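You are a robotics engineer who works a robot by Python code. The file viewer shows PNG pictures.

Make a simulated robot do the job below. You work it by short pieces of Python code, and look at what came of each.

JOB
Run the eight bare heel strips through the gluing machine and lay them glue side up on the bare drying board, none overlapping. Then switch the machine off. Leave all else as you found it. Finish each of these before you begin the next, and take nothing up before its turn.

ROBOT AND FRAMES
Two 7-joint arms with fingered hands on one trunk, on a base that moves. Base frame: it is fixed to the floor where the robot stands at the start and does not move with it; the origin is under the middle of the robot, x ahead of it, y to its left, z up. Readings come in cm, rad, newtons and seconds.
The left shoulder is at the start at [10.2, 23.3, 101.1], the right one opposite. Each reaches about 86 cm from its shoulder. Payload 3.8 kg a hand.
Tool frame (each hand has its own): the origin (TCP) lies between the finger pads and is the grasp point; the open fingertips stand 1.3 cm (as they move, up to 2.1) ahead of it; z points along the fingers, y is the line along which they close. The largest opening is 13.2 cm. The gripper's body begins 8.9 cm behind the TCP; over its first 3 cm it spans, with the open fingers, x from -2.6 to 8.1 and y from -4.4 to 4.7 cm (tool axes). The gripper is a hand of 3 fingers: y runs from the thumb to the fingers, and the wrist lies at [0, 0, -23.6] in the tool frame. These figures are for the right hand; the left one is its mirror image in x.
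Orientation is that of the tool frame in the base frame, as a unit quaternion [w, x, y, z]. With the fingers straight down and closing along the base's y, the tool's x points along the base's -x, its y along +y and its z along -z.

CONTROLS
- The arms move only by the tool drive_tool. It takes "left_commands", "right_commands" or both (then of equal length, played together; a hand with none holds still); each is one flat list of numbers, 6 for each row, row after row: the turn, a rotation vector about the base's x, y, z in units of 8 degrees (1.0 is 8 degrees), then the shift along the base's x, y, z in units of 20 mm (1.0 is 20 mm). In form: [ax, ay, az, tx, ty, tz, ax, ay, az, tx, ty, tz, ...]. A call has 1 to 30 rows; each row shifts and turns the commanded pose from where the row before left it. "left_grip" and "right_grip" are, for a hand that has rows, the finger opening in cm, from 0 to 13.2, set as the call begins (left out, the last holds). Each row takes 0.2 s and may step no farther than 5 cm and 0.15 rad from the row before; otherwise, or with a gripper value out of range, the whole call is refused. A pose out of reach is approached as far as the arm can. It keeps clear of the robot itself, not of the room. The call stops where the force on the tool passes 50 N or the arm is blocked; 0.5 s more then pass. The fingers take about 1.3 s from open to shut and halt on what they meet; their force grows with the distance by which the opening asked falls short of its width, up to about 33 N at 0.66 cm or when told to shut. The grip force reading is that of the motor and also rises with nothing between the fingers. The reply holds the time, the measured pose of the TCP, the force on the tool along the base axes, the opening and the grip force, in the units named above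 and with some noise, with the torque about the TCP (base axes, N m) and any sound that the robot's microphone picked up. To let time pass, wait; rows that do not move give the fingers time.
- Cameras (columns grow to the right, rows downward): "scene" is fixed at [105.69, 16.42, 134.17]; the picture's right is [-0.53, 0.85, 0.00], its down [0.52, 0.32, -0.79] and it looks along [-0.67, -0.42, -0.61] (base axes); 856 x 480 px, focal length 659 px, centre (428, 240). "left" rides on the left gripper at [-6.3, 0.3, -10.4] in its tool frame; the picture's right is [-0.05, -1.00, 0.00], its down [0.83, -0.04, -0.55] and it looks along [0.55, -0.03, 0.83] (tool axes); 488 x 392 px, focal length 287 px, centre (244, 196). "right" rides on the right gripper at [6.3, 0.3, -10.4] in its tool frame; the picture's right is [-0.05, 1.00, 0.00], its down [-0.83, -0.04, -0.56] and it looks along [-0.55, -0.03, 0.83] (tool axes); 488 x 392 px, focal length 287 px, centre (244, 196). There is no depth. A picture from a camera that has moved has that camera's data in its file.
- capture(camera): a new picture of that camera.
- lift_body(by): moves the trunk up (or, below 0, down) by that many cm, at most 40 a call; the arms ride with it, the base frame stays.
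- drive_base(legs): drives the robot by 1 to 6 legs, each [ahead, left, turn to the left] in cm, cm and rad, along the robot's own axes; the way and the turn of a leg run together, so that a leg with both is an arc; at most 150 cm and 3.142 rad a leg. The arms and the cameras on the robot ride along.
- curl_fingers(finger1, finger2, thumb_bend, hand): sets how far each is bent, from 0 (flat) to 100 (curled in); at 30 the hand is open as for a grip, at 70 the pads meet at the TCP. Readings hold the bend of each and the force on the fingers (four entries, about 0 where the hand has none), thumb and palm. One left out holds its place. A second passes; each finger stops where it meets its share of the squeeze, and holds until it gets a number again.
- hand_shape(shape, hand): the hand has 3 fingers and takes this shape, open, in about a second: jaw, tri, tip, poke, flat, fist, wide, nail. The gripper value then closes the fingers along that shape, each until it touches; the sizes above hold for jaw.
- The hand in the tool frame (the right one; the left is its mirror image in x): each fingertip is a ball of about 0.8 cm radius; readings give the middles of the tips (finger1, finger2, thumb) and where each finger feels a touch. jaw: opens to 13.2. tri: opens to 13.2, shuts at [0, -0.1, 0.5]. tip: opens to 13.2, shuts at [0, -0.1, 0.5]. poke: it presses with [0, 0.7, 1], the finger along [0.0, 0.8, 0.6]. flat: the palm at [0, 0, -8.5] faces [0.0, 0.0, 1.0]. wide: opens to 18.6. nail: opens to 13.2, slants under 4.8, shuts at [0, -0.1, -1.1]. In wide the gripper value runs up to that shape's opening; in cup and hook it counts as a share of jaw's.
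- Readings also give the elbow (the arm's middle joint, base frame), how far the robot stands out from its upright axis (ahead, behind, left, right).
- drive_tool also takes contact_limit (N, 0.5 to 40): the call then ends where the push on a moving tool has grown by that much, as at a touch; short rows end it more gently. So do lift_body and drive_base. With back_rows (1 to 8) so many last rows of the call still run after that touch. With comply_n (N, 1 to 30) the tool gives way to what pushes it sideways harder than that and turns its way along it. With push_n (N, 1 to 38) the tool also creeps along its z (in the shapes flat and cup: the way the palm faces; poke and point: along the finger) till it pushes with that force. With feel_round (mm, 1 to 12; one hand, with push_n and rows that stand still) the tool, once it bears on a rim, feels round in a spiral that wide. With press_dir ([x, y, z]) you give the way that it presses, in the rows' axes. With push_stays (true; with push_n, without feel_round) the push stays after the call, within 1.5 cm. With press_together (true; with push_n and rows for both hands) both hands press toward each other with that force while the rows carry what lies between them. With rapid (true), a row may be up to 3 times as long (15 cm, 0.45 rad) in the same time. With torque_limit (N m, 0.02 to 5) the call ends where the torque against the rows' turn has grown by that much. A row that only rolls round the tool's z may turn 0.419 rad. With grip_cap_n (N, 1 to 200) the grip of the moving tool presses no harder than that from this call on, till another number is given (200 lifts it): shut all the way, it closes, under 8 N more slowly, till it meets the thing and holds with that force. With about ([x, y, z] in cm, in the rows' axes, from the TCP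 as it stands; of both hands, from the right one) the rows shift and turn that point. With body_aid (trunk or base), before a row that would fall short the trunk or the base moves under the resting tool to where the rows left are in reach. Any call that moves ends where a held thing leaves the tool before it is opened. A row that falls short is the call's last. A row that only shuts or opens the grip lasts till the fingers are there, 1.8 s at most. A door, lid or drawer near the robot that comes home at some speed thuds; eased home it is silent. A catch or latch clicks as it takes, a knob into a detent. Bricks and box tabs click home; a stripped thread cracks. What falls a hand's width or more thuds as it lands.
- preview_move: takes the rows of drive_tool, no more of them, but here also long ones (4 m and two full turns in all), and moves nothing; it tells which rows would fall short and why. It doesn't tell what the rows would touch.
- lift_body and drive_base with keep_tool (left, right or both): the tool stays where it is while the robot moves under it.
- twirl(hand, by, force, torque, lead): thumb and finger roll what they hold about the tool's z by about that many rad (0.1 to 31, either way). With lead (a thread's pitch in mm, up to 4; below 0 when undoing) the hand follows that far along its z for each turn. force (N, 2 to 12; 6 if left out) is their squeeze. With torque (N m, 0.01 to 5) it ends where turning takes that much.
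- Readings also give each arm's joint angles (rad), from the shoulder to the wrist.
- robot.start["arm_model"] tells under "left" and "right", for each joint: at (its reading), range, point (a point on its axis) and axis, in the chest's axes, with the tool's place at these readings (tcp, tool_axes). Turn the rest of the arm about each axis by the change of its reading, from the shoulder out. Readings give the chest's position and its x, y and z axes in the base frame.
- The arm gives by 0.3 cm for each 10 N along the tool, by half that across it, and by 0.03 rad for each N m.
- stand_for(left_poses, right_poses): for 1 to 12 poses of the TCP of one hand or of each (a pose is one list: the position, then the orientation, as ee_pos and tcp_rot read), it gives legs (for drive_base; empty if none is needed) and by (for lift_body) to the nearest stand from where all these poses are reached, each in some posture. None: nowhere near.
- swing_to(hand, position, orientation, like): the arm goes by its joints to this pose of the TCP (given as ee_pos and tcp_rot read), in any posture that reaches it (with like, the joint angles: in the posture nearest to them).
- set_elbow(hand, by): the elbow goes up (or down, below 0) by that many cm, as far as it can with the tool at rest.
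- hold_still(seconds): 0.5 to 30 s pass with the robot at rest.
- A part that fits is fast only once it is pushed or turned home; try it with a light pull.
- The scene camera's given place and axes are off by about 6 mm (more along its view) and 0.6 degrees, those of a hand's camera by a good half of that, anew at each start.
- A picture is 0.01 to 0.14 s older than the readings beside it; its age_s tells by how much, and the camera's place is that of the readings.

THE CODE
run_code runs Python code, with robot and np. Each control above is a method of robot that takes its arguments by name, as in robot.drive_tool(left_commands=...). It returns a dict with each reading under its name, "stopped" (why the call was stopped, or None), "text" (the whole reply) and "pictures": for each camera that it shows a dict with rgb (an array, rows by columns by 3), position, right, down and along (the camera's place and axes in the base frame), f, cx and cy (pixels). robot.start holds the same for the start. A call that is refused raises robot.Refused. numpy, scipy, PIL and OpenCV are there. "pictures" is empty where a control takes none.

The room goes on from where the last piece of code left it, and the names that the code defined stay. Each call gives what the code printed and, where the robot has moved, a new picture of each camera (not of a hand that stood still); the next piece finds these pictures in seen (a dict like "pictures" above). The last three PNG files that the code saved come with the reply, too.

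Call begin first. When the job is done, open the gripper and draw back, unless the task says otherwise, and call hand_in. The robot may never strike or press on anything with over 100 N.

Request:
begin()

```text
The code runs in /workdir/runs/start0.
clock: 0.0
left_ee_pos: [43.67, 4.72, 96.17]
left_tcp_rot: [0.0, -0.001, 1.0, 0.0]
left_ft_force: [0.2, -0.8, -0.4]
left_moment: [0.02, 0.0, -0.01]
left_finger_gap: 13.21
left_grip_force: 0.0
left_shape: jaw
left_bend: [30.0, 30.0, 30.0]
left_finger forces: [0.0, 0.0, 0.0, 0.0, 0.0, 0.1]
left_fingertips: [[-1.15, 7.4, 0.55], [1.2, 7.41, 0.5], [0.01, -7.51, 0.4]]
left_joint angles: [2.337, 0.918, -1.103, 1.827, -1.19, 1.827, -0.056]
left_elbow: [39.05, 33.33, 111.2]
right_ee_pos: [36.93, -23.85, 94.5]
right_tcp_rot: [0.001, 0.0, 1.0, 0.001]
right_ft_force: [0.8, 0.9, 0.2]
right_moment: [0.0, 0.0, -0.03]
right_finger_gap: 13.2
right_grip_force: 0.1
right_shape: jaw
right_bend: [30.0, 30.0, 30.0]
right_finger forces: [0.0, 0.0, 0.0, 0.0, 0.0, 0.1]
right_fingertips: [[1.23, 7.38, 0.51], [-1.2, 7.43, 0.5], [0.02, -7.49, 0.46]]
right_joint angles: [1.777, 1.433, -0.471, 2.246, 2.068, -2.011, -0.188]
right_elbow: [29.21, -49.35, 103.99]
trunk travel left (down, up): [-30.0, 18.2]
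robot x, y, heading: [-0.37, 0.04, -0.003]
stands out: [52.4, 28.9, 39.4, 56.5]
chest position: [5.44, 0.06, 100.17]
chest axes: [[0.8433, 0.0, -0.5375], [0.0, 1.0, 0.0], [0.5375, 0.0, 0.8433]]
at 0 s; pictures: scene, right, left
```

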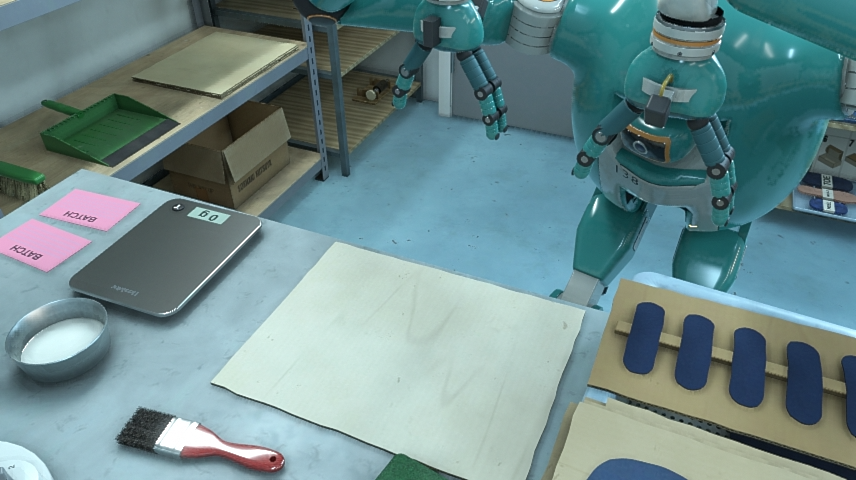

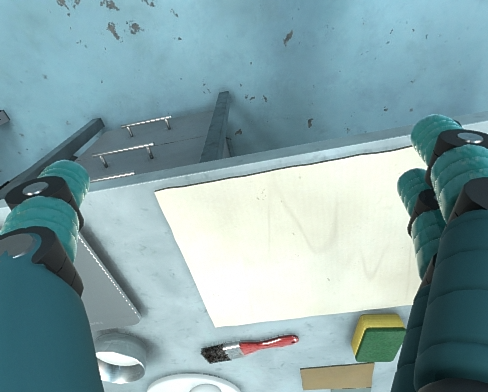

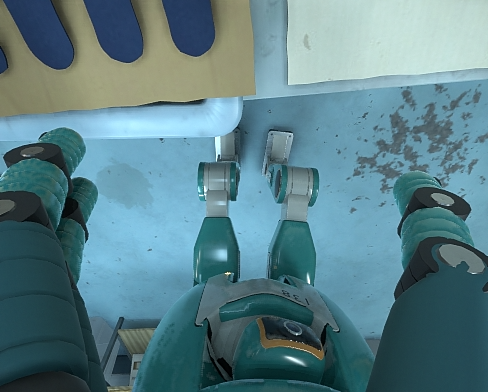

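```python
from PIL import Image
import json
print(robot.start.keys())
for k,p in robot.start['pictures'].items():
    print(k,{a:(b if a!='rgb' else b.shape) for a,b in p.items()})
print(robot.start['arm_model'])
def save(p,name,s=2,box=None):
    im=Image.fromarray(np.asarray(p['rgb']).astype(np.uint8))
    if box: im=im.crop(box)
    im=im.resize((int(im.width*s),int(im.height*s)),Image.LANCZOS); im.save(name)
save(robot.start['pictures']['scene'],'s.png',2)
```

```text
dict_keys(['stopped', 'text', 'clock', 'left_ee_pos', 'left_tcp_rot', 'left_ft_force', 'left_moment', 'left_finger_gap', 'left_grip_force', 'left_shape', 'left_bend', 'left_finger forces', 'left_fingertips', 'left_joint angles', 'left_elbow', 'right_ee_pos', 'right_tcp_rot', 'right_ft_force', 'right_moment', 'right_finger_gap', 'right_grip_force', 'right_shape', 'right_bend', 'right_finger forces', 'right_fingertips', 'right_joint angles', 'right_elbow', 'trunk travel left (down, up)', 'robot x, y, heading', 'stands out', 'chest position', 'chest axes', 'pictures', 'arm_model'])
scene {'position': array([105.69,  16.42, 134.17]), 'right': array([-0.5295,  0.8483,  0.    ]), 'down': array([ 0.516 ,  0.3221, -0.7937]), 'along': array([-0.6733, -0.4203, -0.6083]), 'f': 659.4, 'cx': 428.0, 'cy': 240.0, 'age_s': 0.11, 'rgb': (480, 856, 3)}
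right {'position': array([ 30.51, -23.38, 104.8 ]), 'right': array([5.100e-02, 9.987e-01, 6.000e-04]), 'down': array([ 0.8291, -0.0427,  0.5574]), 'along': array([ 0.5567, -0.0279, -0.8302]), 'f': 287.3, 'cx': 244.0, 'cy': 196.0, 'age_s': 0.117, 'rgb': (392, 488, 3)}
left {'position': array([ 50.08,   5.23, 106.49]), 'right': array([ 5.250e-02, -9.986e-01,  3.000e-04]), 'down': array([-0.8306, -0.0435,  0.5551]), 'along': array([-0.5543, -0.0294, -0.8318]), 'f': 287.3, 'cx': 244.0, 'cy': 196.0, 'age_s': 0.102, 'rgb': (392, 488, 3)}
{'left': {'at': [2.33665, 0.91787, -1.10322, 1.82701, -1.18997, 1.82701, -0.05533], 'range': [[-1.15192, 2.96706], [-0.40143, 2.56563], [-2.56563, 2.56563], [0.03491, 2.51327], [-2.86234, 2.86234], [-2.00713, 2.00713], [-3.00197, 3.00197]], 'point': [[2.0, 17.39, 0.0], [3.47, 23.27, 3.3], [9.15, 27.01, 10.18], [22.59, 33.08, 27.51], [23.46, 24.32, 32.19], [21.62, 4.77, 37.12], [24.58, 4.77, 32.48]], 'axis': [[0.0, -0.9553, -0.2955], [-0.6931, -0.213, 0.6886], [-0.5875, -0.3865, -0.7109], [0.8069, -0.2143, -0.5504], [0.0905, 0.9657, -0.2433], [0.8418, 0.0564, 0.5369], [-0.5378, 0.0003, 0.8431]], 'slides': [False, False, False, False, False, False, False], 'tcp': [34.34, 4.76, 17.19], 'tool_axes': [[-0.8431, -0.0011, -0.5378], [-0.0008, 1.0, -0.0009], [0.5378, -0.0003, -0.8431]]}, 'right': {'at': [1.7764, 1.43326, -0.47194, 2.24694, 2.06874, -2.00992, -0.1878], 'range': [[-1.15192, 2.96706], [-0.40143, 2.56563], [-2.56563, 2.56563], [0.03491, 2.51327], [-2.86234, 2.86234], [-2.00713, 2.00713], [-3.00197, 3.00197]], 'point': [[2.0, -17.39, 0.0], [4.0, -23.57, 2.35], [8.01, -31.69, 5.73], [18.03, -49.26, 16.17], [18.56, -41.86, 22.84], [16.81, -23.87, 31.92], [19.77, -23.87, 27.29]], 'axis': [[0.0, -0.9553, 0.2955], [0.2041, -0.2893, -0.9352], [0.4148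, -0.8398, 0.3503], [-0.8826, -0.2777, 0.3794], [-0.0869, 0.8894, 0.4487], [0.8275, -0.1864, 0.5296], [0.539, -0.0004, -0.8423]], 'slides': [False, False, False, False, False, False, False], 'tcp': [29.55, -23.88, 12.01], 'tool_axes': [[-0.8423, -0.0004, -0.539], [-0.0001, 1.0, -0.0006], [0.539, -0.0004, -0.8423]]}}
at 0 s; pictures: s.png
```

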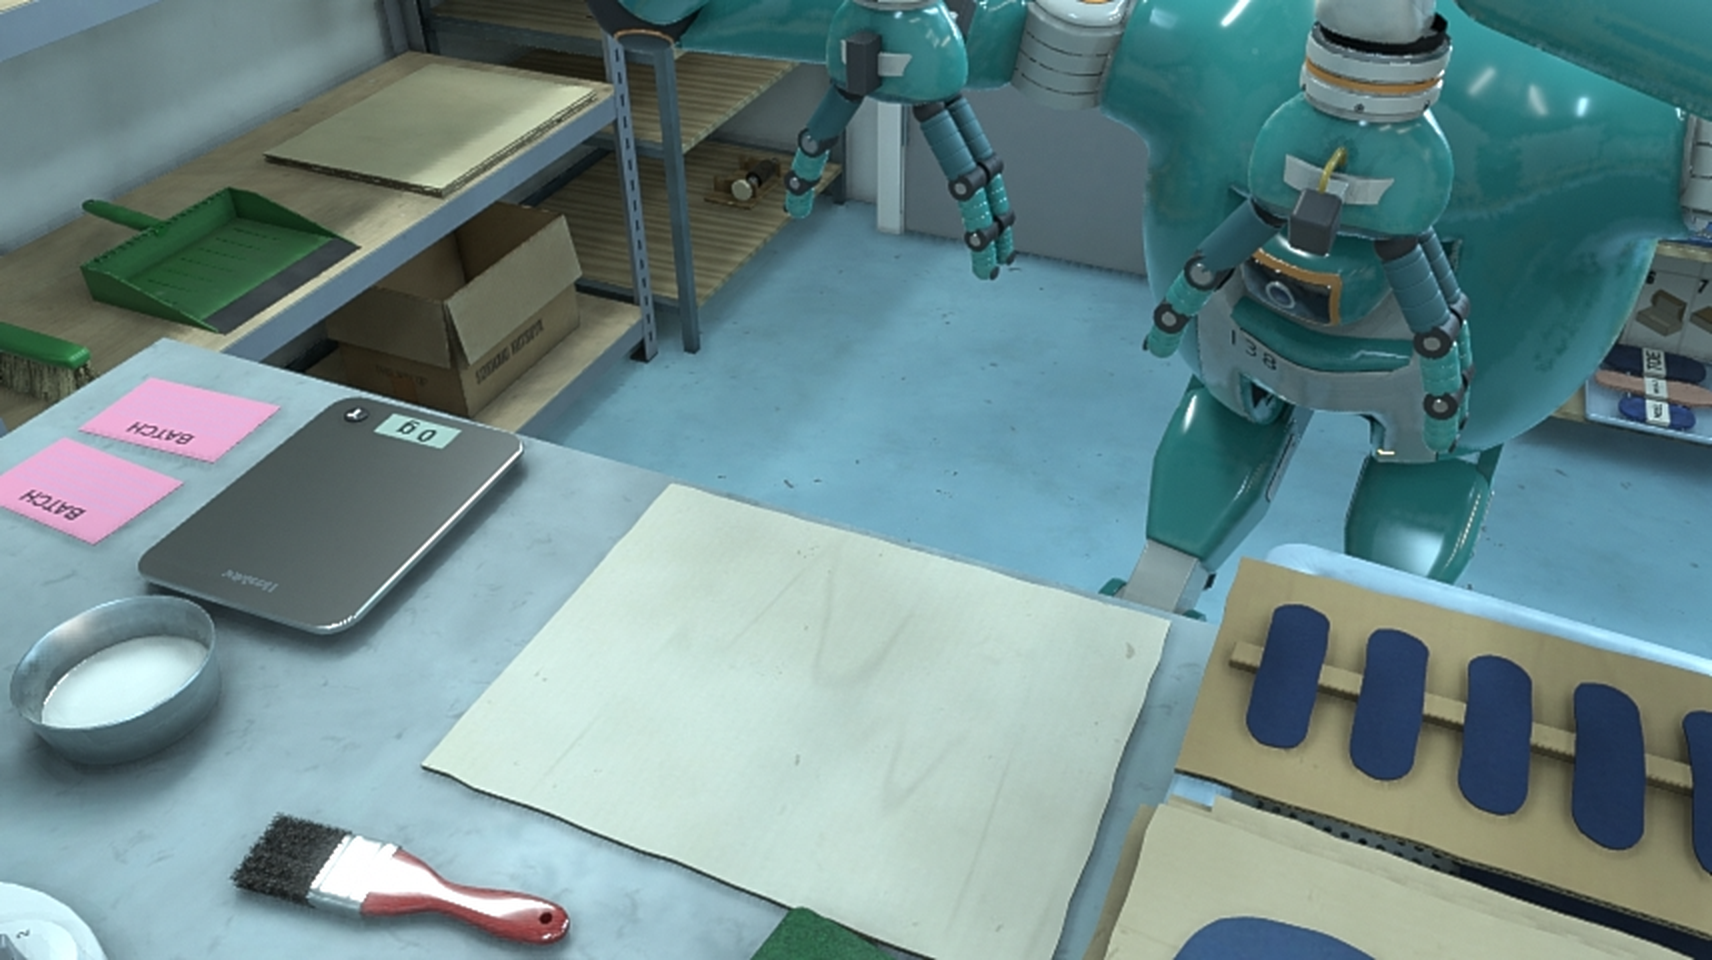

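```python
from scipy.spatial.transform import Rotation as Rot
import cv2
def ray(p,u,v):
    d=np.array(p['along'])+np.array(p['right'])*(u-p['cx'])/p['f']+np.array(p['down'])*(v-p['cy'])/p['f']
    return np.array(p['position'],float),d/np.linalg.norm(d)
def onz(p,u,v,z):
    o,d=ray(p,u,v); return o+d*(z-o[2])/d[2]
def tri(*obs):
    A=np.zeros((3,3));b=np.zeros(3);rs=[]
    for p,u,v in obs:
        o,d=ray(p,u,v);M=np.eye(3)-np.outer(d,d);A+=M;b+=M@o;rs.append((o,M))
    x=np.linalg.solve(A,b)
    return np.round(x,2),[round(float(np.linalg.norm(M@(x-o))),2) for o,M in rs]
def proj(p,X):
    d=np.array(X,float)-p['position'];z=d@p['along']
    return np.array([p['cx']+p['f']*(d@p['right'])/z,p['cy']+p['f']*(d@p['down'])/z])
S0=robot.start['pictures']
print(tri((S0['scene'],335.5,241.5),(S0['right'],155,191)))
print(tri((S0['scene'],211,383),(S0['right'],217,326)))
print(tri((S0['scene'],585,311),(S0['left'],288,84)))
print(tri((S0['scene'],621,279),(S0['left'],256,95)))
np.set_printoptions(precision=2,suppress=True,linewidth=150)
```

```text
(array([ 48.62, -34.97,  75.92]), [0.02, 0.02])
(array([ 76.82, -30.47,  75.96]), [0.05, 0.05])
(array([43.64,  0.78, 76.3 ]), [0.31, 0.31])
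(array([44.24,  4.31, 83.65]), [0.32, 0.32])
at 0 s; pictures: none, as the robot has not moved
```

```python
ST=dict(robot.start)
def upd(r):
    for k,v in r.items():
        if k!='pictures': ST[k]=v
    return r
def q2R(q): return Rot.from_quat([q[1],q[2],q[3],q[0]])
def R2q(R):
    q=R.as_quat(); return [float(q[3]),float(q[0]),float(q[1]),float(q[2])]
def pose(h): return np.array(ST[h+'_ee_pos'],float), q2R(ST[h+'_tcp_rot'])
DOWN=q2R([0,0,1,0])
def RZ(a): return Rot.from_euler('z',a,degrees=True)
def RY(a): return Rot.from_euler('y',a,degrees=True)
def RX(a): return Rot.from_euler('x',a,degrees=True)
def rows_to(p0,R0,p1,R1,step=3.0,astep=0.12,nmin=1):
    dp=np.array(p1,float)-p0; rv=(R1*R0.inv()).as_rotvec()
    n=int(max(nmin,np.ceil(np.linalg.norm(dp)/step),np.ceil(np.linalg.norm(rv)/astep)))
    row=list(np.degrees(rv)/8/n)+list(dp/2/n)
    return [[float(x) for x in row] for _ in range(n)]
def brief(h,r=None):
    p,R=pose(h)
    print(h,'t',ST['clock'],'pos',p,'z',R.apply([0,0,1]),'y',R.apply([0,1,0]),'F',ST[h+'_ft_force'],'gap',ST[h+'_finger_gap'],'gF',ST[h+'_grip_force'],'stop',ST.get('stopped'))
def extra(r):
    t=r['text'].split('\n')
    ks=('clock','left_','right_','trunk travel','robot x','stands out','chest')
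    e=[l for l in t if l.strip() and not l.startswith(ks)]
    if e: print('   >>',' | '.join(e))
def drive(h,rows,grip=None,quiet=False,**kw):
    r=None
    for i in range(0,len(rows),30):
        a={h+'_commands':[x for row in rows[i:i+30] for x in row]}
        if grip is not None: a[h+'_grip']=grip
        r=upd(robot.drive_tool(**a,**kw))
        if not quiet or r['stopped']: extra(r)
        if r['stopped']: break
    if not quiet or r['stopped']: brief(h)
    return r
def goto(h,p=None,R=None,grip=None,step=3.0,astep=0.12,nmin=1,**kw):
    p0,R0=pose(h)
    if p is None: p=p0
    if R is None: R=R0
    return drive(h,rows_to(p0,R0,p,R,step,astep,nmin),grip,**kw)
def prev(h,p,R):
    p0,R0=pose(h)
    rows=rows_to(p0,R0,p,R,4,0.14)
    if len(rows)>30: rows=rows_to(p0,R0,p,R,1e3,1e3,30)
    r=robot.preview_move(**{h+'_commands':[x for row in rows for x in row]})
    print(r['text'])
def cap(c):
    r=robot.capture(camera=c)
    return r['pictures'][c]
prev('right',[48,-24,120],RY(-35)*DOWN)
prev('left',[48,20,120],RY(-70)*DOWN)
```

```text
every row is in reach
right fingertips at the last pose, as now bent (base frame): [[47.2, -16.6, 118.8], [49.2, -16.6, 120.2], [48.2, -31.5, 119.6]]
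every row is in reach
left fingertips at the last pose, as now bent (base frame): [[48.9, 27.5, 121.0], [48.1, 27.5, 118.8], [48.4, 12.6, 119.9]]
at 0 s; pictures: scene
```

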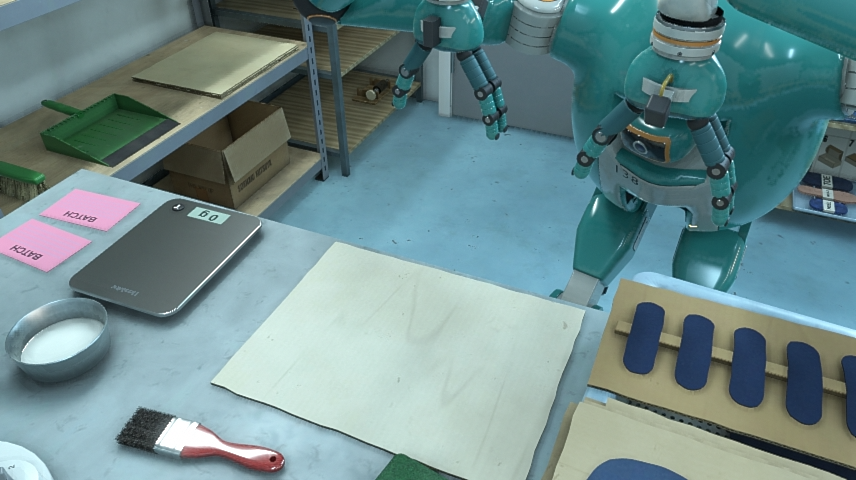

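```python
r=goto('left',[43,10,112],RY(-30)*DOWN)
r=goto('left',[46,14,120],RY(-75)*DOWN)
A1=cap('left'); save(A1,'a.png',2)
```

```text
>> left joints allow a turn about the tool's z of: [2.793, -3.142]
left t 1.7 pos [ 42.94  10.21 112.  ] z [ 0.5  -0.   -0.87] y [ 0.  1. -0.] F [-0.1, 0.1, -0.2] gap 13.21 gF 0.0 stop None
   >> left joints allow a turn about the tool's z of: [2.967, -3.142]
left t 3.8 pos [ 46.01  13.71 119.97] z [ 0.97 -0.   -0.26] y [0. 1. 0.] F [0.4, -0.2, -0.1] gap 13.21 gF 0.1 stop None
at 4 s; pictures: scene, left, a.png
```

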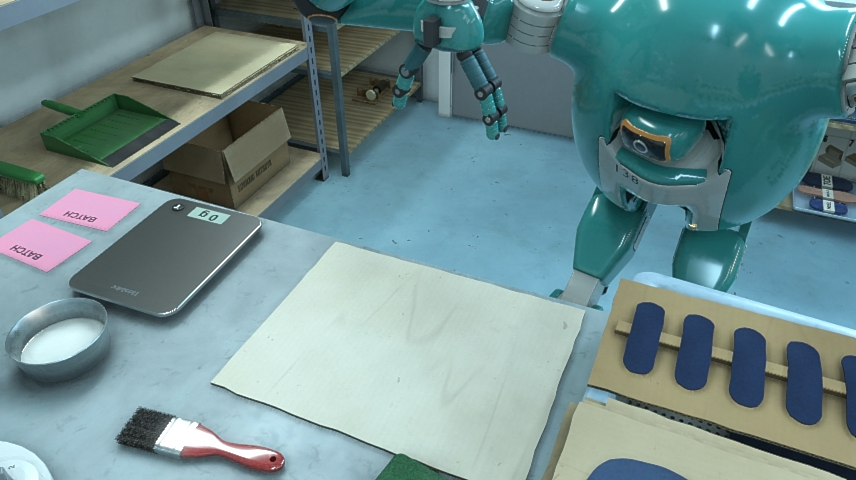

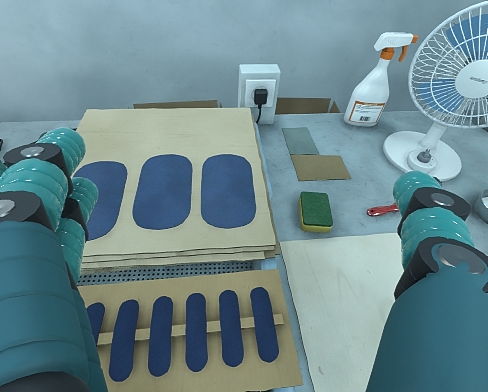

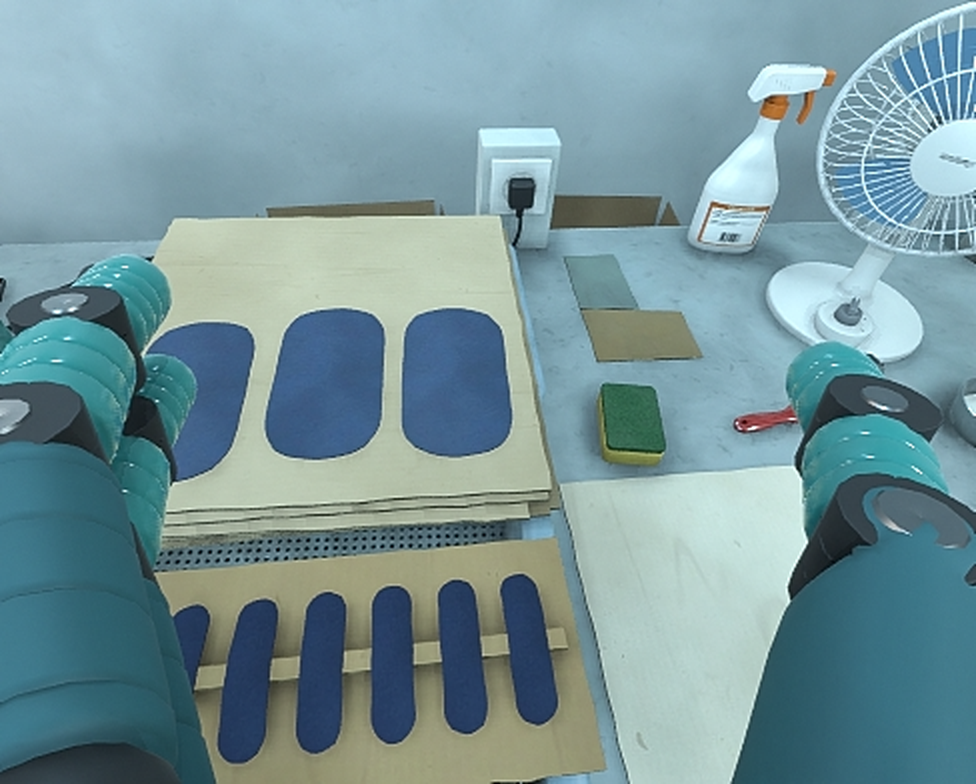

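```python
r=upd(robot.hand_shape(shape='wide',hand='left'))
r=goto('left',[44,28,122],RZ(35)*RY(-78)*DOWN)
A2=cap('left'); save(A2,'a.png',2)
```

```text
>> left hand out of reach, approached as far as the arm can: row 4 (row 4: joint 1, 6 at its end (1 is at the shoulder); short by 1.9 cm and 0.087 rad) | left joints allow a turn about the tool's z of: [2.967, -2.967]
left t 5.8 pos [ 45.29  21.56 121.05] z [ 0.92  0.31 -0.23] y [-0.32  0.95  0.01] F [-0.2, 0.1, 0.4] gap 18.6 gF 0.1 stop None
at 6 s; pictures: scene, left, a.png
```

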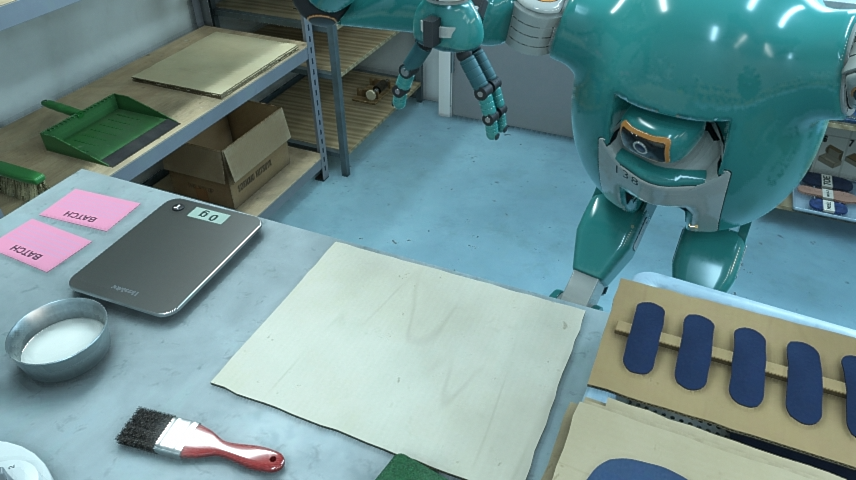

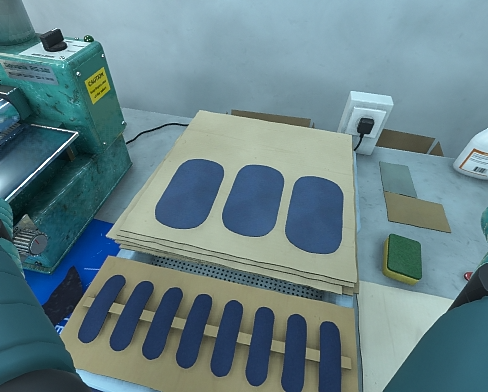

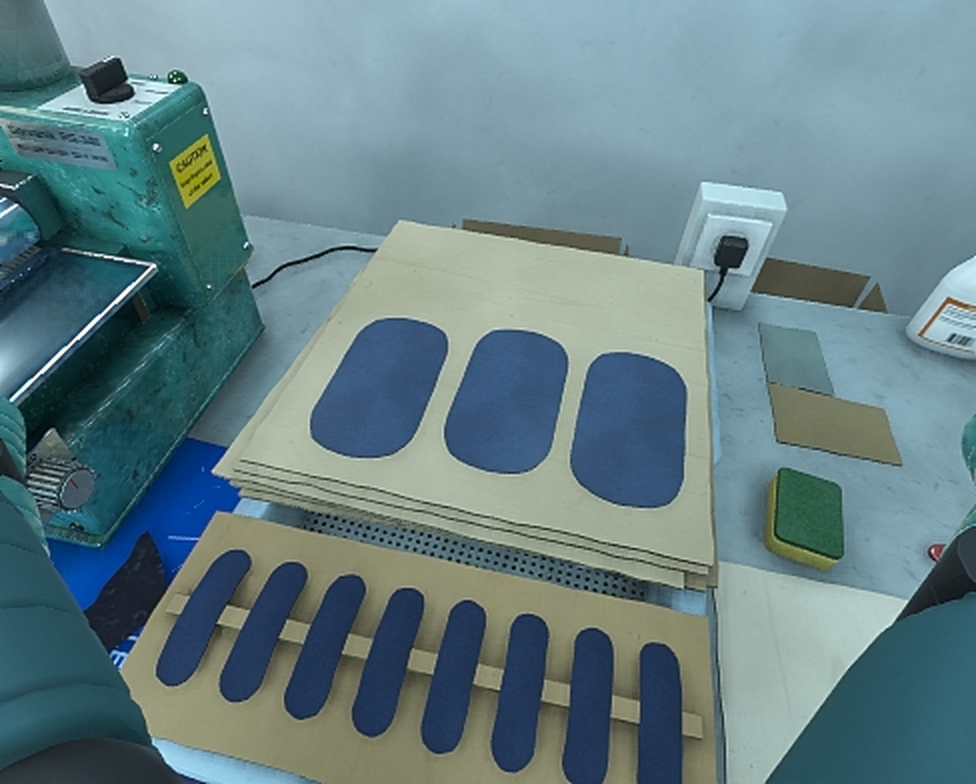

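```python
print(ST['left_joint angles'],ST['left_elbow'])
prev('left',[52,42,120],RZ(45)*RY(-78)*DOWN)
prev('left',[48,48,120],RZ(55)*RY(-78)*DOWN)
prev('left',[40,55,120],RZ(55)*RY(-78)*DOWN)
print(tri((A1,259,96),(A2,366,124)))
print(tri((A1,87,109),(A2,199,111)))
print(tri((A1,251,108),(A2,352,135)))
print(onz(A2,50,273,76),onz(A2,132,164,76))
```

```text
[2.962, 1.372, -1.312, 2.349, -1.902, 2.011, 0.021] [24.85, 43.44, 121.85]
every row is in reach
left fingertips at the last pose, as now bent (base frame): [[44.0, 48.5, 121.4], [43.7, 48.2, 119.1], [58.0, 33.6, 120.4]]
left hand would fall short: row 1, 2, 3, 5 (row 1: joint 1, 6 at its end (1 is at the shoulder); short by 1.8 cm and 0.052 rad; another posture of the arm reaches the last pose; with body_aid the robot looks for a place from which the rows are in reach)
left fingertips at the last pose, as now bent (base frame): [[39.0, 53.0, 121.4], [38.7, 52.6, 119.1], [55.4, 40.8, 120.4]]
left hand would fall short: row 1, 2, 3, 4 (row 1: joint 1, 6 at its end (1 is at the shoulder); short by 1.8 cm and 0.052 rad; another posture of the arm reaches the last pose; with body_aid the robot looks for a place from which the rows are in reach)
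left fingertips at the last pose, as now bent (base frame): [[31.0, 60.1, 121.4], [30.7, 59.6, 119.0], [47.3, 47.8, 120.3]]
(array([107.87,   8.93,  89.29]), [0.19, 0.19])
(array([107.67,  56.2 ,  82.43]), [0.29, 0.29])
(array([114.63,  10.48,  81.28]), [0.04, 0.04])
[50.89 62.04 76.  ] [84.55 66.13 76.  ]
at 6 s; pictures: scene
```

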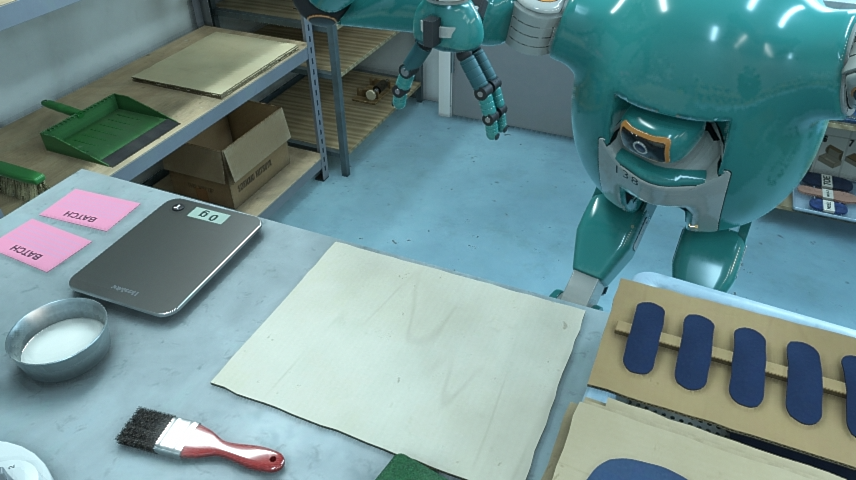

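```python
r=goto('left',[52,42,120],RZ(45)*RY(-78)*DOWN)
A3=cap('left'); save(A3,'a.png',2)
print(ST['left_joint angles'],ST['left_elbow'])
```

```text
>> left joints allow a turn about the tool's z of: [2.793, -3.142]
left t 8.0 pos [ 51.78  41.99 119.77] z [ 0.69  0.69 -0.21] y [-0.7   0.71  0.  ] F [-0.5, -0.7, -0.6] gap 18.6 gF 0.1 stop None
[2.7, 1.677, -1.4, 2.161, -2.351, 1.979, -0.232] [21.93, 50.49, 114.45]
at 8 s; pictures: scene, left, a.png
```

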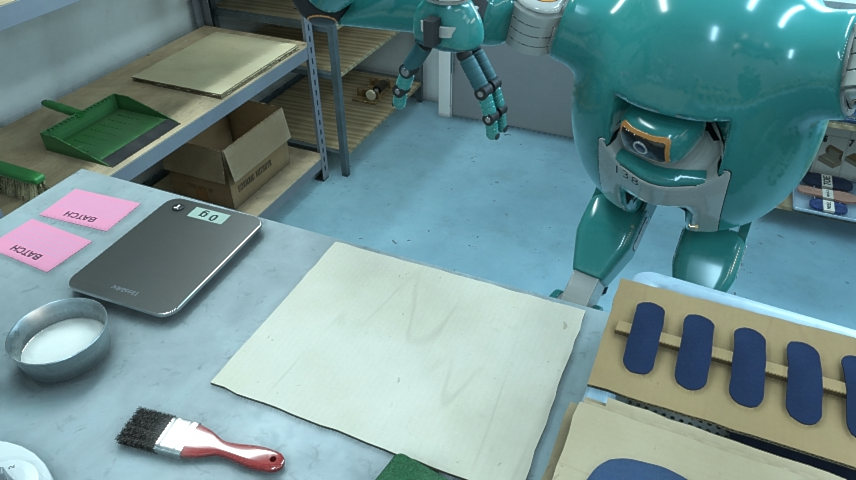

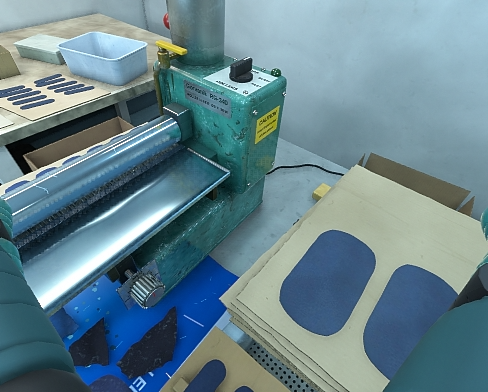

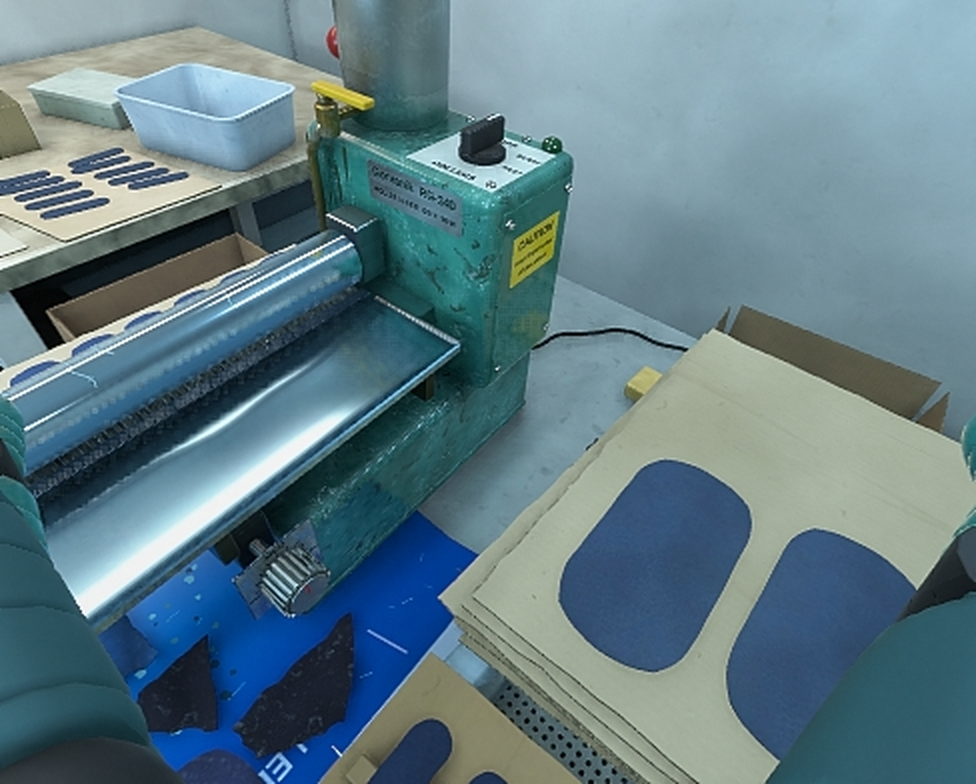

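```python
save(A3,'b.png',5,(150,20,300,160))
prev('left',[40,56,120],RZ(75)*RY(-65)*DOWN)
prev('left',[44,58,120],RZ(75)*RY(-65)*DOWN)
print(tri((A2,52,36),(A3,241,64)))
print(tri((A2,79,133),(A3,230,173)))
print(tri((A2,39,245),(A3,155,296)))
print(tri((A2,89,38),(A3,276,72)))
```

```text
left hand would fall short: row 1, 2, 3, 4, 5 (row 1: joint 1, 6 at its end (1 is at the shoulder); short by 0.3 cm and 0.017 rad; another posture of the arm reaches the last pose; with body_aid the robot looks for a place from which the rows are in reach)
left fingertips at the last pose, as now bent (base frame): [[30.1, 58.0, 121.8], [29.8, 57.0, 119.6], [49.6, 52.0, 121.0]]
left hand would fall short: row 2, 3, 4, 5 (row 2: joint 1, 6 at its end (1 is at the shoulder); short by 2.4 cm and 0.087 rad; another posture of the arm reaches the last pose; with body_aid the robot looks for a place from which the rows are in reach)
left fingertips at the last pose, as now bent (base frame): [[34.1, 60.0, 121.8], [33.8, 59.0, 119.6], [53.6, 54.0, 121.0]]
(array([ 77.96,  68.49, 110.06]), [0.07, 0.07])
(array([69.49, 61.51, 97.03]), [0.08, 0.08])
(array([50.16, 55.19, 90.75]), [0.02, 0.02])
(array([ 82.65,  65.06, 108.8 ]), [0.12, 0.12])
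at 8 s; pictures: scene, b.png
```

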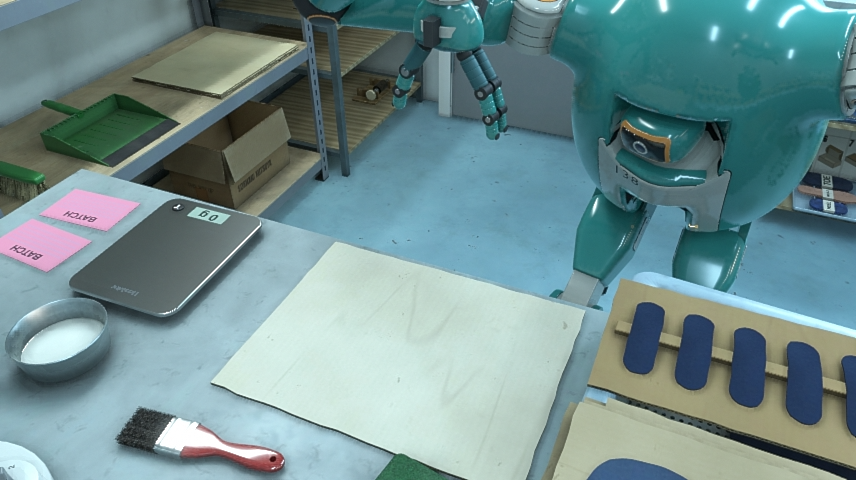

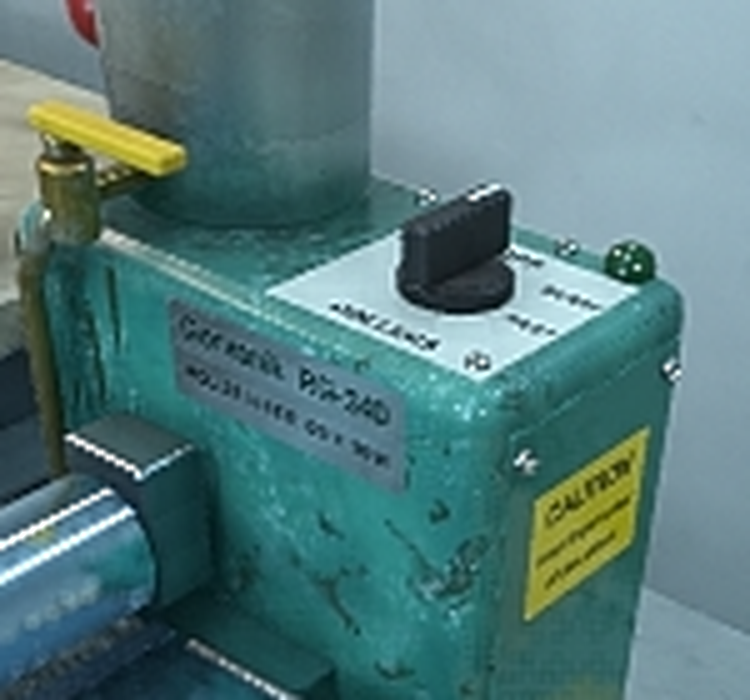

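```python
AM=robot.start['arm_model']
def fk_chest(h,q,full=False):
    m=AM[h];R=np.eye(3);t=np.zeros(3);pts=[]
    for i in range(7):
        a=np.array(m['axis'][i]);a=a/np.linalg.norm(a);p=np.array(m['point'][i])
        pts.append(R@p+t)
        Ri=Rot.from_rotvec(a*(q[i]-m['at'][i])).as_matrix()
        t=R@(p-Ri@p)+t;R=R@Ri
    P=R@np.array(m['tcp'])+t;A=R@np.array(m['tool_axes']).T
    return (P,A,pts) if full else (P,A)
def chest(): return np.array(ST['chest position']),np.array(ST['chest axes']).T
def fk(h,q,ch=None):
    c,C=ch or chest();P,A,pts=fk_chest(h,q,True)
    return c+C@P,C@A,[c+C@p for p in pts]
P,A,pts=fk('left',ST['left_joint angles']);print(P,A,pts[3],ST['left_ee_pos'],ST['left_elbow'])
from scipy.optimize import least_squares
def ik(h,p,R,q0,ch=None,w=0.02):
    rg=np.array(AM[h]['range']);Rm=R.as_matrix();q0=np.clip(q0,rg[:,0]+0.03,rg[:,1]-0.03)
    def f(q):
        P,A,_=fk(h,q,ch)
        return np.r_[P-p,20*Rot.from_matrix(A@Rm.T).as_rotvec(),w*(q-q0)]
    s=least_squares(f,q0,bounds=(rg[:,0]+0.02,rg[:,1]-0.02),max_nfev=60)
    return s.x,np.linalg.norm(s.fun[:6])
def iks(h,p,R,n=12,ch=None,seed=0):
    rg=np.array(AM[h]['range']);rs=np.random.RandomState(seed);out=[]
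    for i in range(n):
        q,e=ik(h,np.array(p,float),R,rs.uniform(rg[:,0],rg[:,1])*0.7+0.3*rg.mean(1),ch)
        if e<0.2:
            mg=np.min(np.minimum(q-rg[:,0],rg[:,1]-q));out.append((mg,q,fk(h,q,ch)[2][3]))
    out.sort(key=lambda x:-x[0]);return out
import time
t=time.time()
for o in iks('left',[35,62,118],RZ(80)*RY(-70)*DOWN): print(round(o[0],2),o[1],o[2])
print(time.time()-t)
```

```text
[ 51.77  42.05 119.82] [[-0.15 -0.7   0.69]
 [-0.15  0.71  0.69]
 [-0.98  0.   -0.21]] [ 22.    50.42 114.42] [51.78, 41.99, 119.77] [21.93, 50.49, 114.45]
0.45 [ 2.14  0.43  0.86  2.07 -1.34 -1.41  0.98] [ 42.42  23.89 103.63]
0.44 [ 2.21  0.37  0.92  2.07  1.76  1.31 -2.18] [ 42.21  21.75 105.23]
0.33 [ 1.97  0.61  0.72  2.06 -1.2  -1.67  1.06] [41.74 30.65 99.76]
0.3 [ 1.94  0.64  0.7   2.06 -1.18 -1.71  1.07] [41.5  31.58 99.35]
0.28 [ 2.68  0.13  1.34  2.08 -1.65 -0.72  0.92] [ 35.98  11.97 117.2 ]
0.02 [ 1.62  2.28 -0.5   2.04  0.98 -1.99  2.95] [  5.9   51.9  115.16]
0.02 [ 1.32  2.55 -0.45  2.02 -1.94  1.71 -0.05] [  2.34  46.59 121.21]
0.02 [ 1.76  0.87  0.58  2.05 -0.98 -1.99  1.23] [38.13 39.5  97.  ]
1.1931936740875244
at 8 s; pictures: none, as the robot has not moved
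```

```python
prev('left',[42,48,118],RY(-20)*DOWN)
prev('left',[38,55,115],RX(15)*RZ(-90)*DOWN)
prev('left',[42,58,120],RZ(45)*RY(-55)*DOWN)
prev('left',[42,70,120],RZ(60)*RY(-55)*DOWN)
```

```text
left hand would fall short: row 7, 8, 9 (row 7: joint 1, 6 at its end (1 is at the shoulder); short by 1.0 cm and 0.122 rad; another posture of the arm reaches the last pose; with body_aid the robot looks for a place from which the rows are in reach)
left fingertips at the last pose, as now bent (base frame): [[42.7, 58.2, 119.8], [40.5, 58.2, 118.9], [41.6, 37.8, 119.7]]
left hand would fall short: row 12, 13, 14, 15, 16, 17, 18, 19 (row 12: joint 6 at its end (1 is at the shoulder); short by 0.9 cm and 0.122 rad; another posture of the arm reaches the last pose; with body_aid the robot looks for a place from which the rows are in reach)
left fingertips at the last pose, as now bent (base frame): [[48.2, 53.5, 116.2], [48.2, 55.8, 116.8], [27.8, 54.4, 116.8]]
every row is in reach
left fingertips at the last pose, as now bent (base frame): [[34.6, 64.9, 121.9], [33.7, 64.0, 119.9], [48.4, 49.8, 121.2]]
every row is in reach
left fingertips at the last pose, as now bent (base frame): [[33.1, 74.8, 121.9], [32.4, 73.6, 119.9], [50.3, 63.8, 121.2]]
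at 8 s; pictures: scene
```

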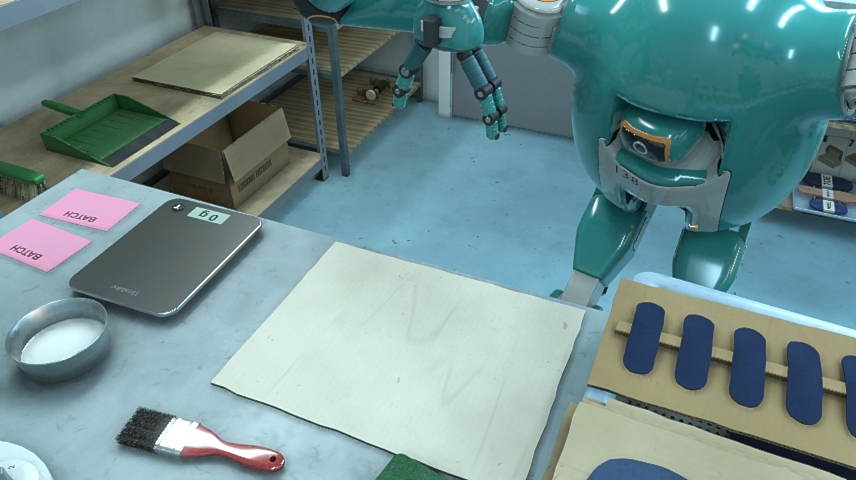

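```python
r=goto('left',[42,58,120],RZ(45)*RY(-55)*DOWN)
A4=cap('left'); save(A4,'a.png',2)
r=goto('left',[40,72,121],RZ(62)*RY(-60)*DOWN)
A5=cap('left'); save(A5,'b.png',2)
print(ST['left_joint angles'],ST['left_elbow'])
```

```text
>> left joints allow a turn about the tool's z of: [2.094, -3.665]
left t 9.8 pos [ 42.07  57.96 120.13] z [ 0.58  0.58 -0.57] y [-0.71  0.71 -0.  ] F [-0.4, 0.0, 0.7] gap 18.6 gF 0.1 stop None
   >> left joints allow a turn about the tool's z of: [2.094, -3.84]
left t 11.3 pos [ 40.27  72.   121.14] z [ 0.4   0.77 -0.49] y [-0.89  0.46  0.  ] F [0.6, 0.0, 0.2] gap 18.6 gF 0.1 stop None
[2.496, 2.049, -1.065, 1.546, -2.318, 1.784, -0.887] [11.75, 54.64, 109.61]
at 11 s; pictures: scene, left, a.png, b.png
```

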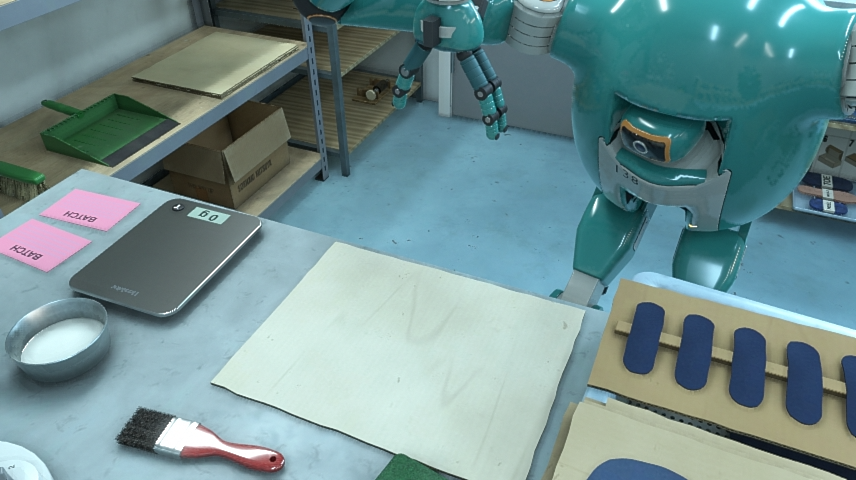

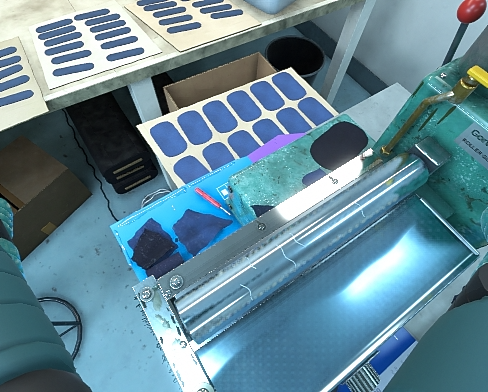

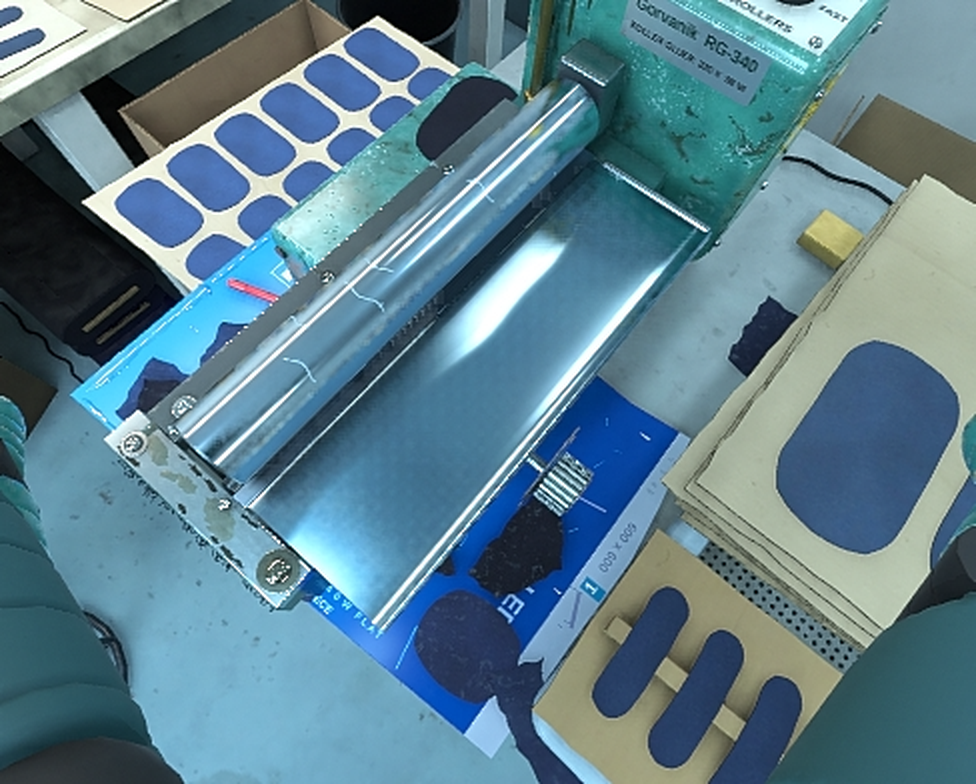

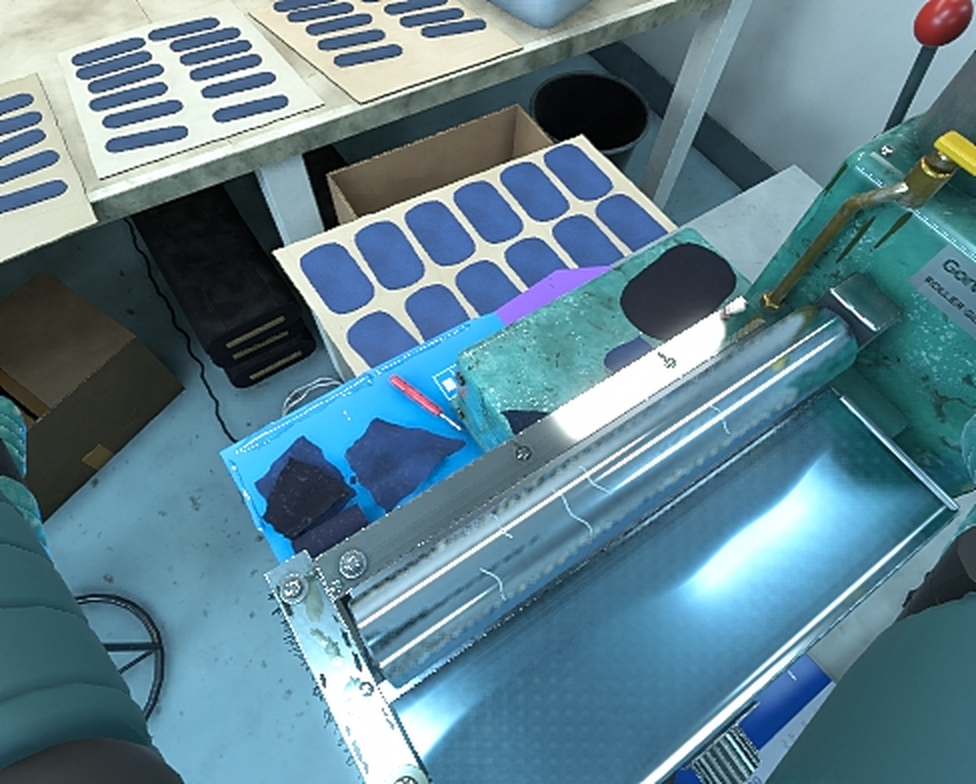

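```python
print('ring',onz(A5,82,325,0),onz(A5,82,325,20),tri((A4,64,335),(A5,82,325)))
print('box',onz(A5,90,195,0),onz(A5,25,255,0))
print('mat corner',tri((A4,35,197),(A5,110,226)))
print('screw1',tri((A4,66,221),(A5,146,294)))
print('screw2',tri((A4,92,203),(A5,176,282)))
print('screw3',tri((A4,164,138),(A5,261,226)))
print('screw4',tri((A4,224,85),(A5,335,181)))
print('feed far corner',tri((A4,355,115),(A5,478,253),(A3,230,173)))
print('feed far in',tri((A4,302,82),(A5,418,196)))
print('small screw',tri((A4,112,252),(A5,183,343)))
print('board12',tri((A4,41,101),(A5,137,126)),tri((A4,190,8),(A5,291,67)))
print('base corner',tri((A4,137,113),(A5,229,180)),tri((A4,236,32),(A5,346,113)))
print('feed near corner',onz(A4,187,315,97))
```

```text
ring [-15.24  98.81   0.  ] [-7.26 93.97 20.  ] (array([-52.52, 119.74, -89.02]), [1.8, 1.8])
box [  1.41 156.96   0.  ] [-31.52 138.92   0.  ]
mat corner (array([24.53, 95.41, 77.81]), [0.01, 0.01])
screw1 (array([30.75, 75.29, 97.63]), [0.04, 0.04])
screw2 (array([34.24, 74.98, 98.  ]), [0.04, 0.04])
screw3 (array([46.31, 77.03, 97.24]), [0.05, 0.05])
screw4 (array([58.54, 78.41, 97.43]), [0.09, 0.09])
feed far corner (array([69.88, 61.99, 96.59]), [0.09, 0.13, 0.12])
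feed far in (array([68.89, 71.75, 96.14]), [0.04, 0.04])
small screw (array([32.54, 68.92, 96.91]), [0.02, 0.02])
board12 (array([ 36.36, 128.55,  65.73]), [0.02, 0.02]) (array([ 93.94, 136.95,  60.69]), [0.05, 0.05])
base corner (array([47.45, 88.81, 89.77]), [0.29, 0.29]) (array([75.51, 93.86, 87.88]), [0.17, 0.17])
feed near corner [34.54 57.69 97.  ]
at 11 s; pictures: none, as the robot has not moved
```

```python
prev('left',[12,85,118],RZ(100)*RY(-62)*DOWN)
prev('left',[20,85,118],RZ(90)*RY(-62)*DOWN)
```

```text
every row is in reach
left fingertips at the last pose, as now bent (base frame): [[1.8, 82.8, 119.6], [2.0, 81.7, 117.5], [22.1, 85.3, 118.7]]
every row is in reach
left fingertips at the last pose, as now bent (base frame): [[9.5, 84.6, 119.5], [9.5, 83.5, 117.4], [29.9, 83.6, 118.7]]
at 11 s; pictures: scene
```

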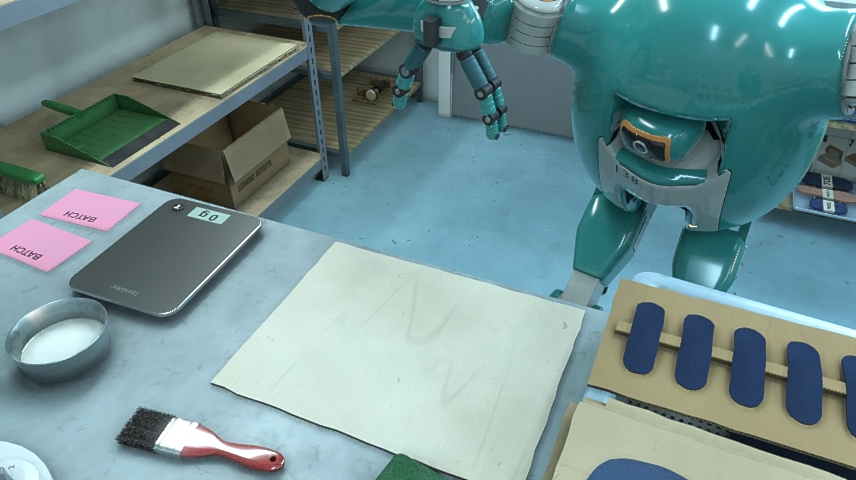

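```python
r=goto('left',[12,85,118],RZ(100)*RY(-55)*DOWN)
A6=cap('left'); save(A6,'a.png',2)
print(ST['left_joint angles'],ST['left_elbow'])
```

```text
>> left joints allow a turn about the tool's z of: [2.269, -4.014]
left t 14.0 pos [ 11.82  85.11 117.93] z [-0.13  0.81 -0.58] y [-0.99 -0.17  0.  ] F [0.4, -0.1, 0.0] gap 18.6 gF 0.0 stop None
[2.168, 2.429, -0.902, 1.307, -2.424, 1.782, -0.887] [-0.35, 52.79, 109.32]
at 14 s; pictures: scene, left, a.png
```

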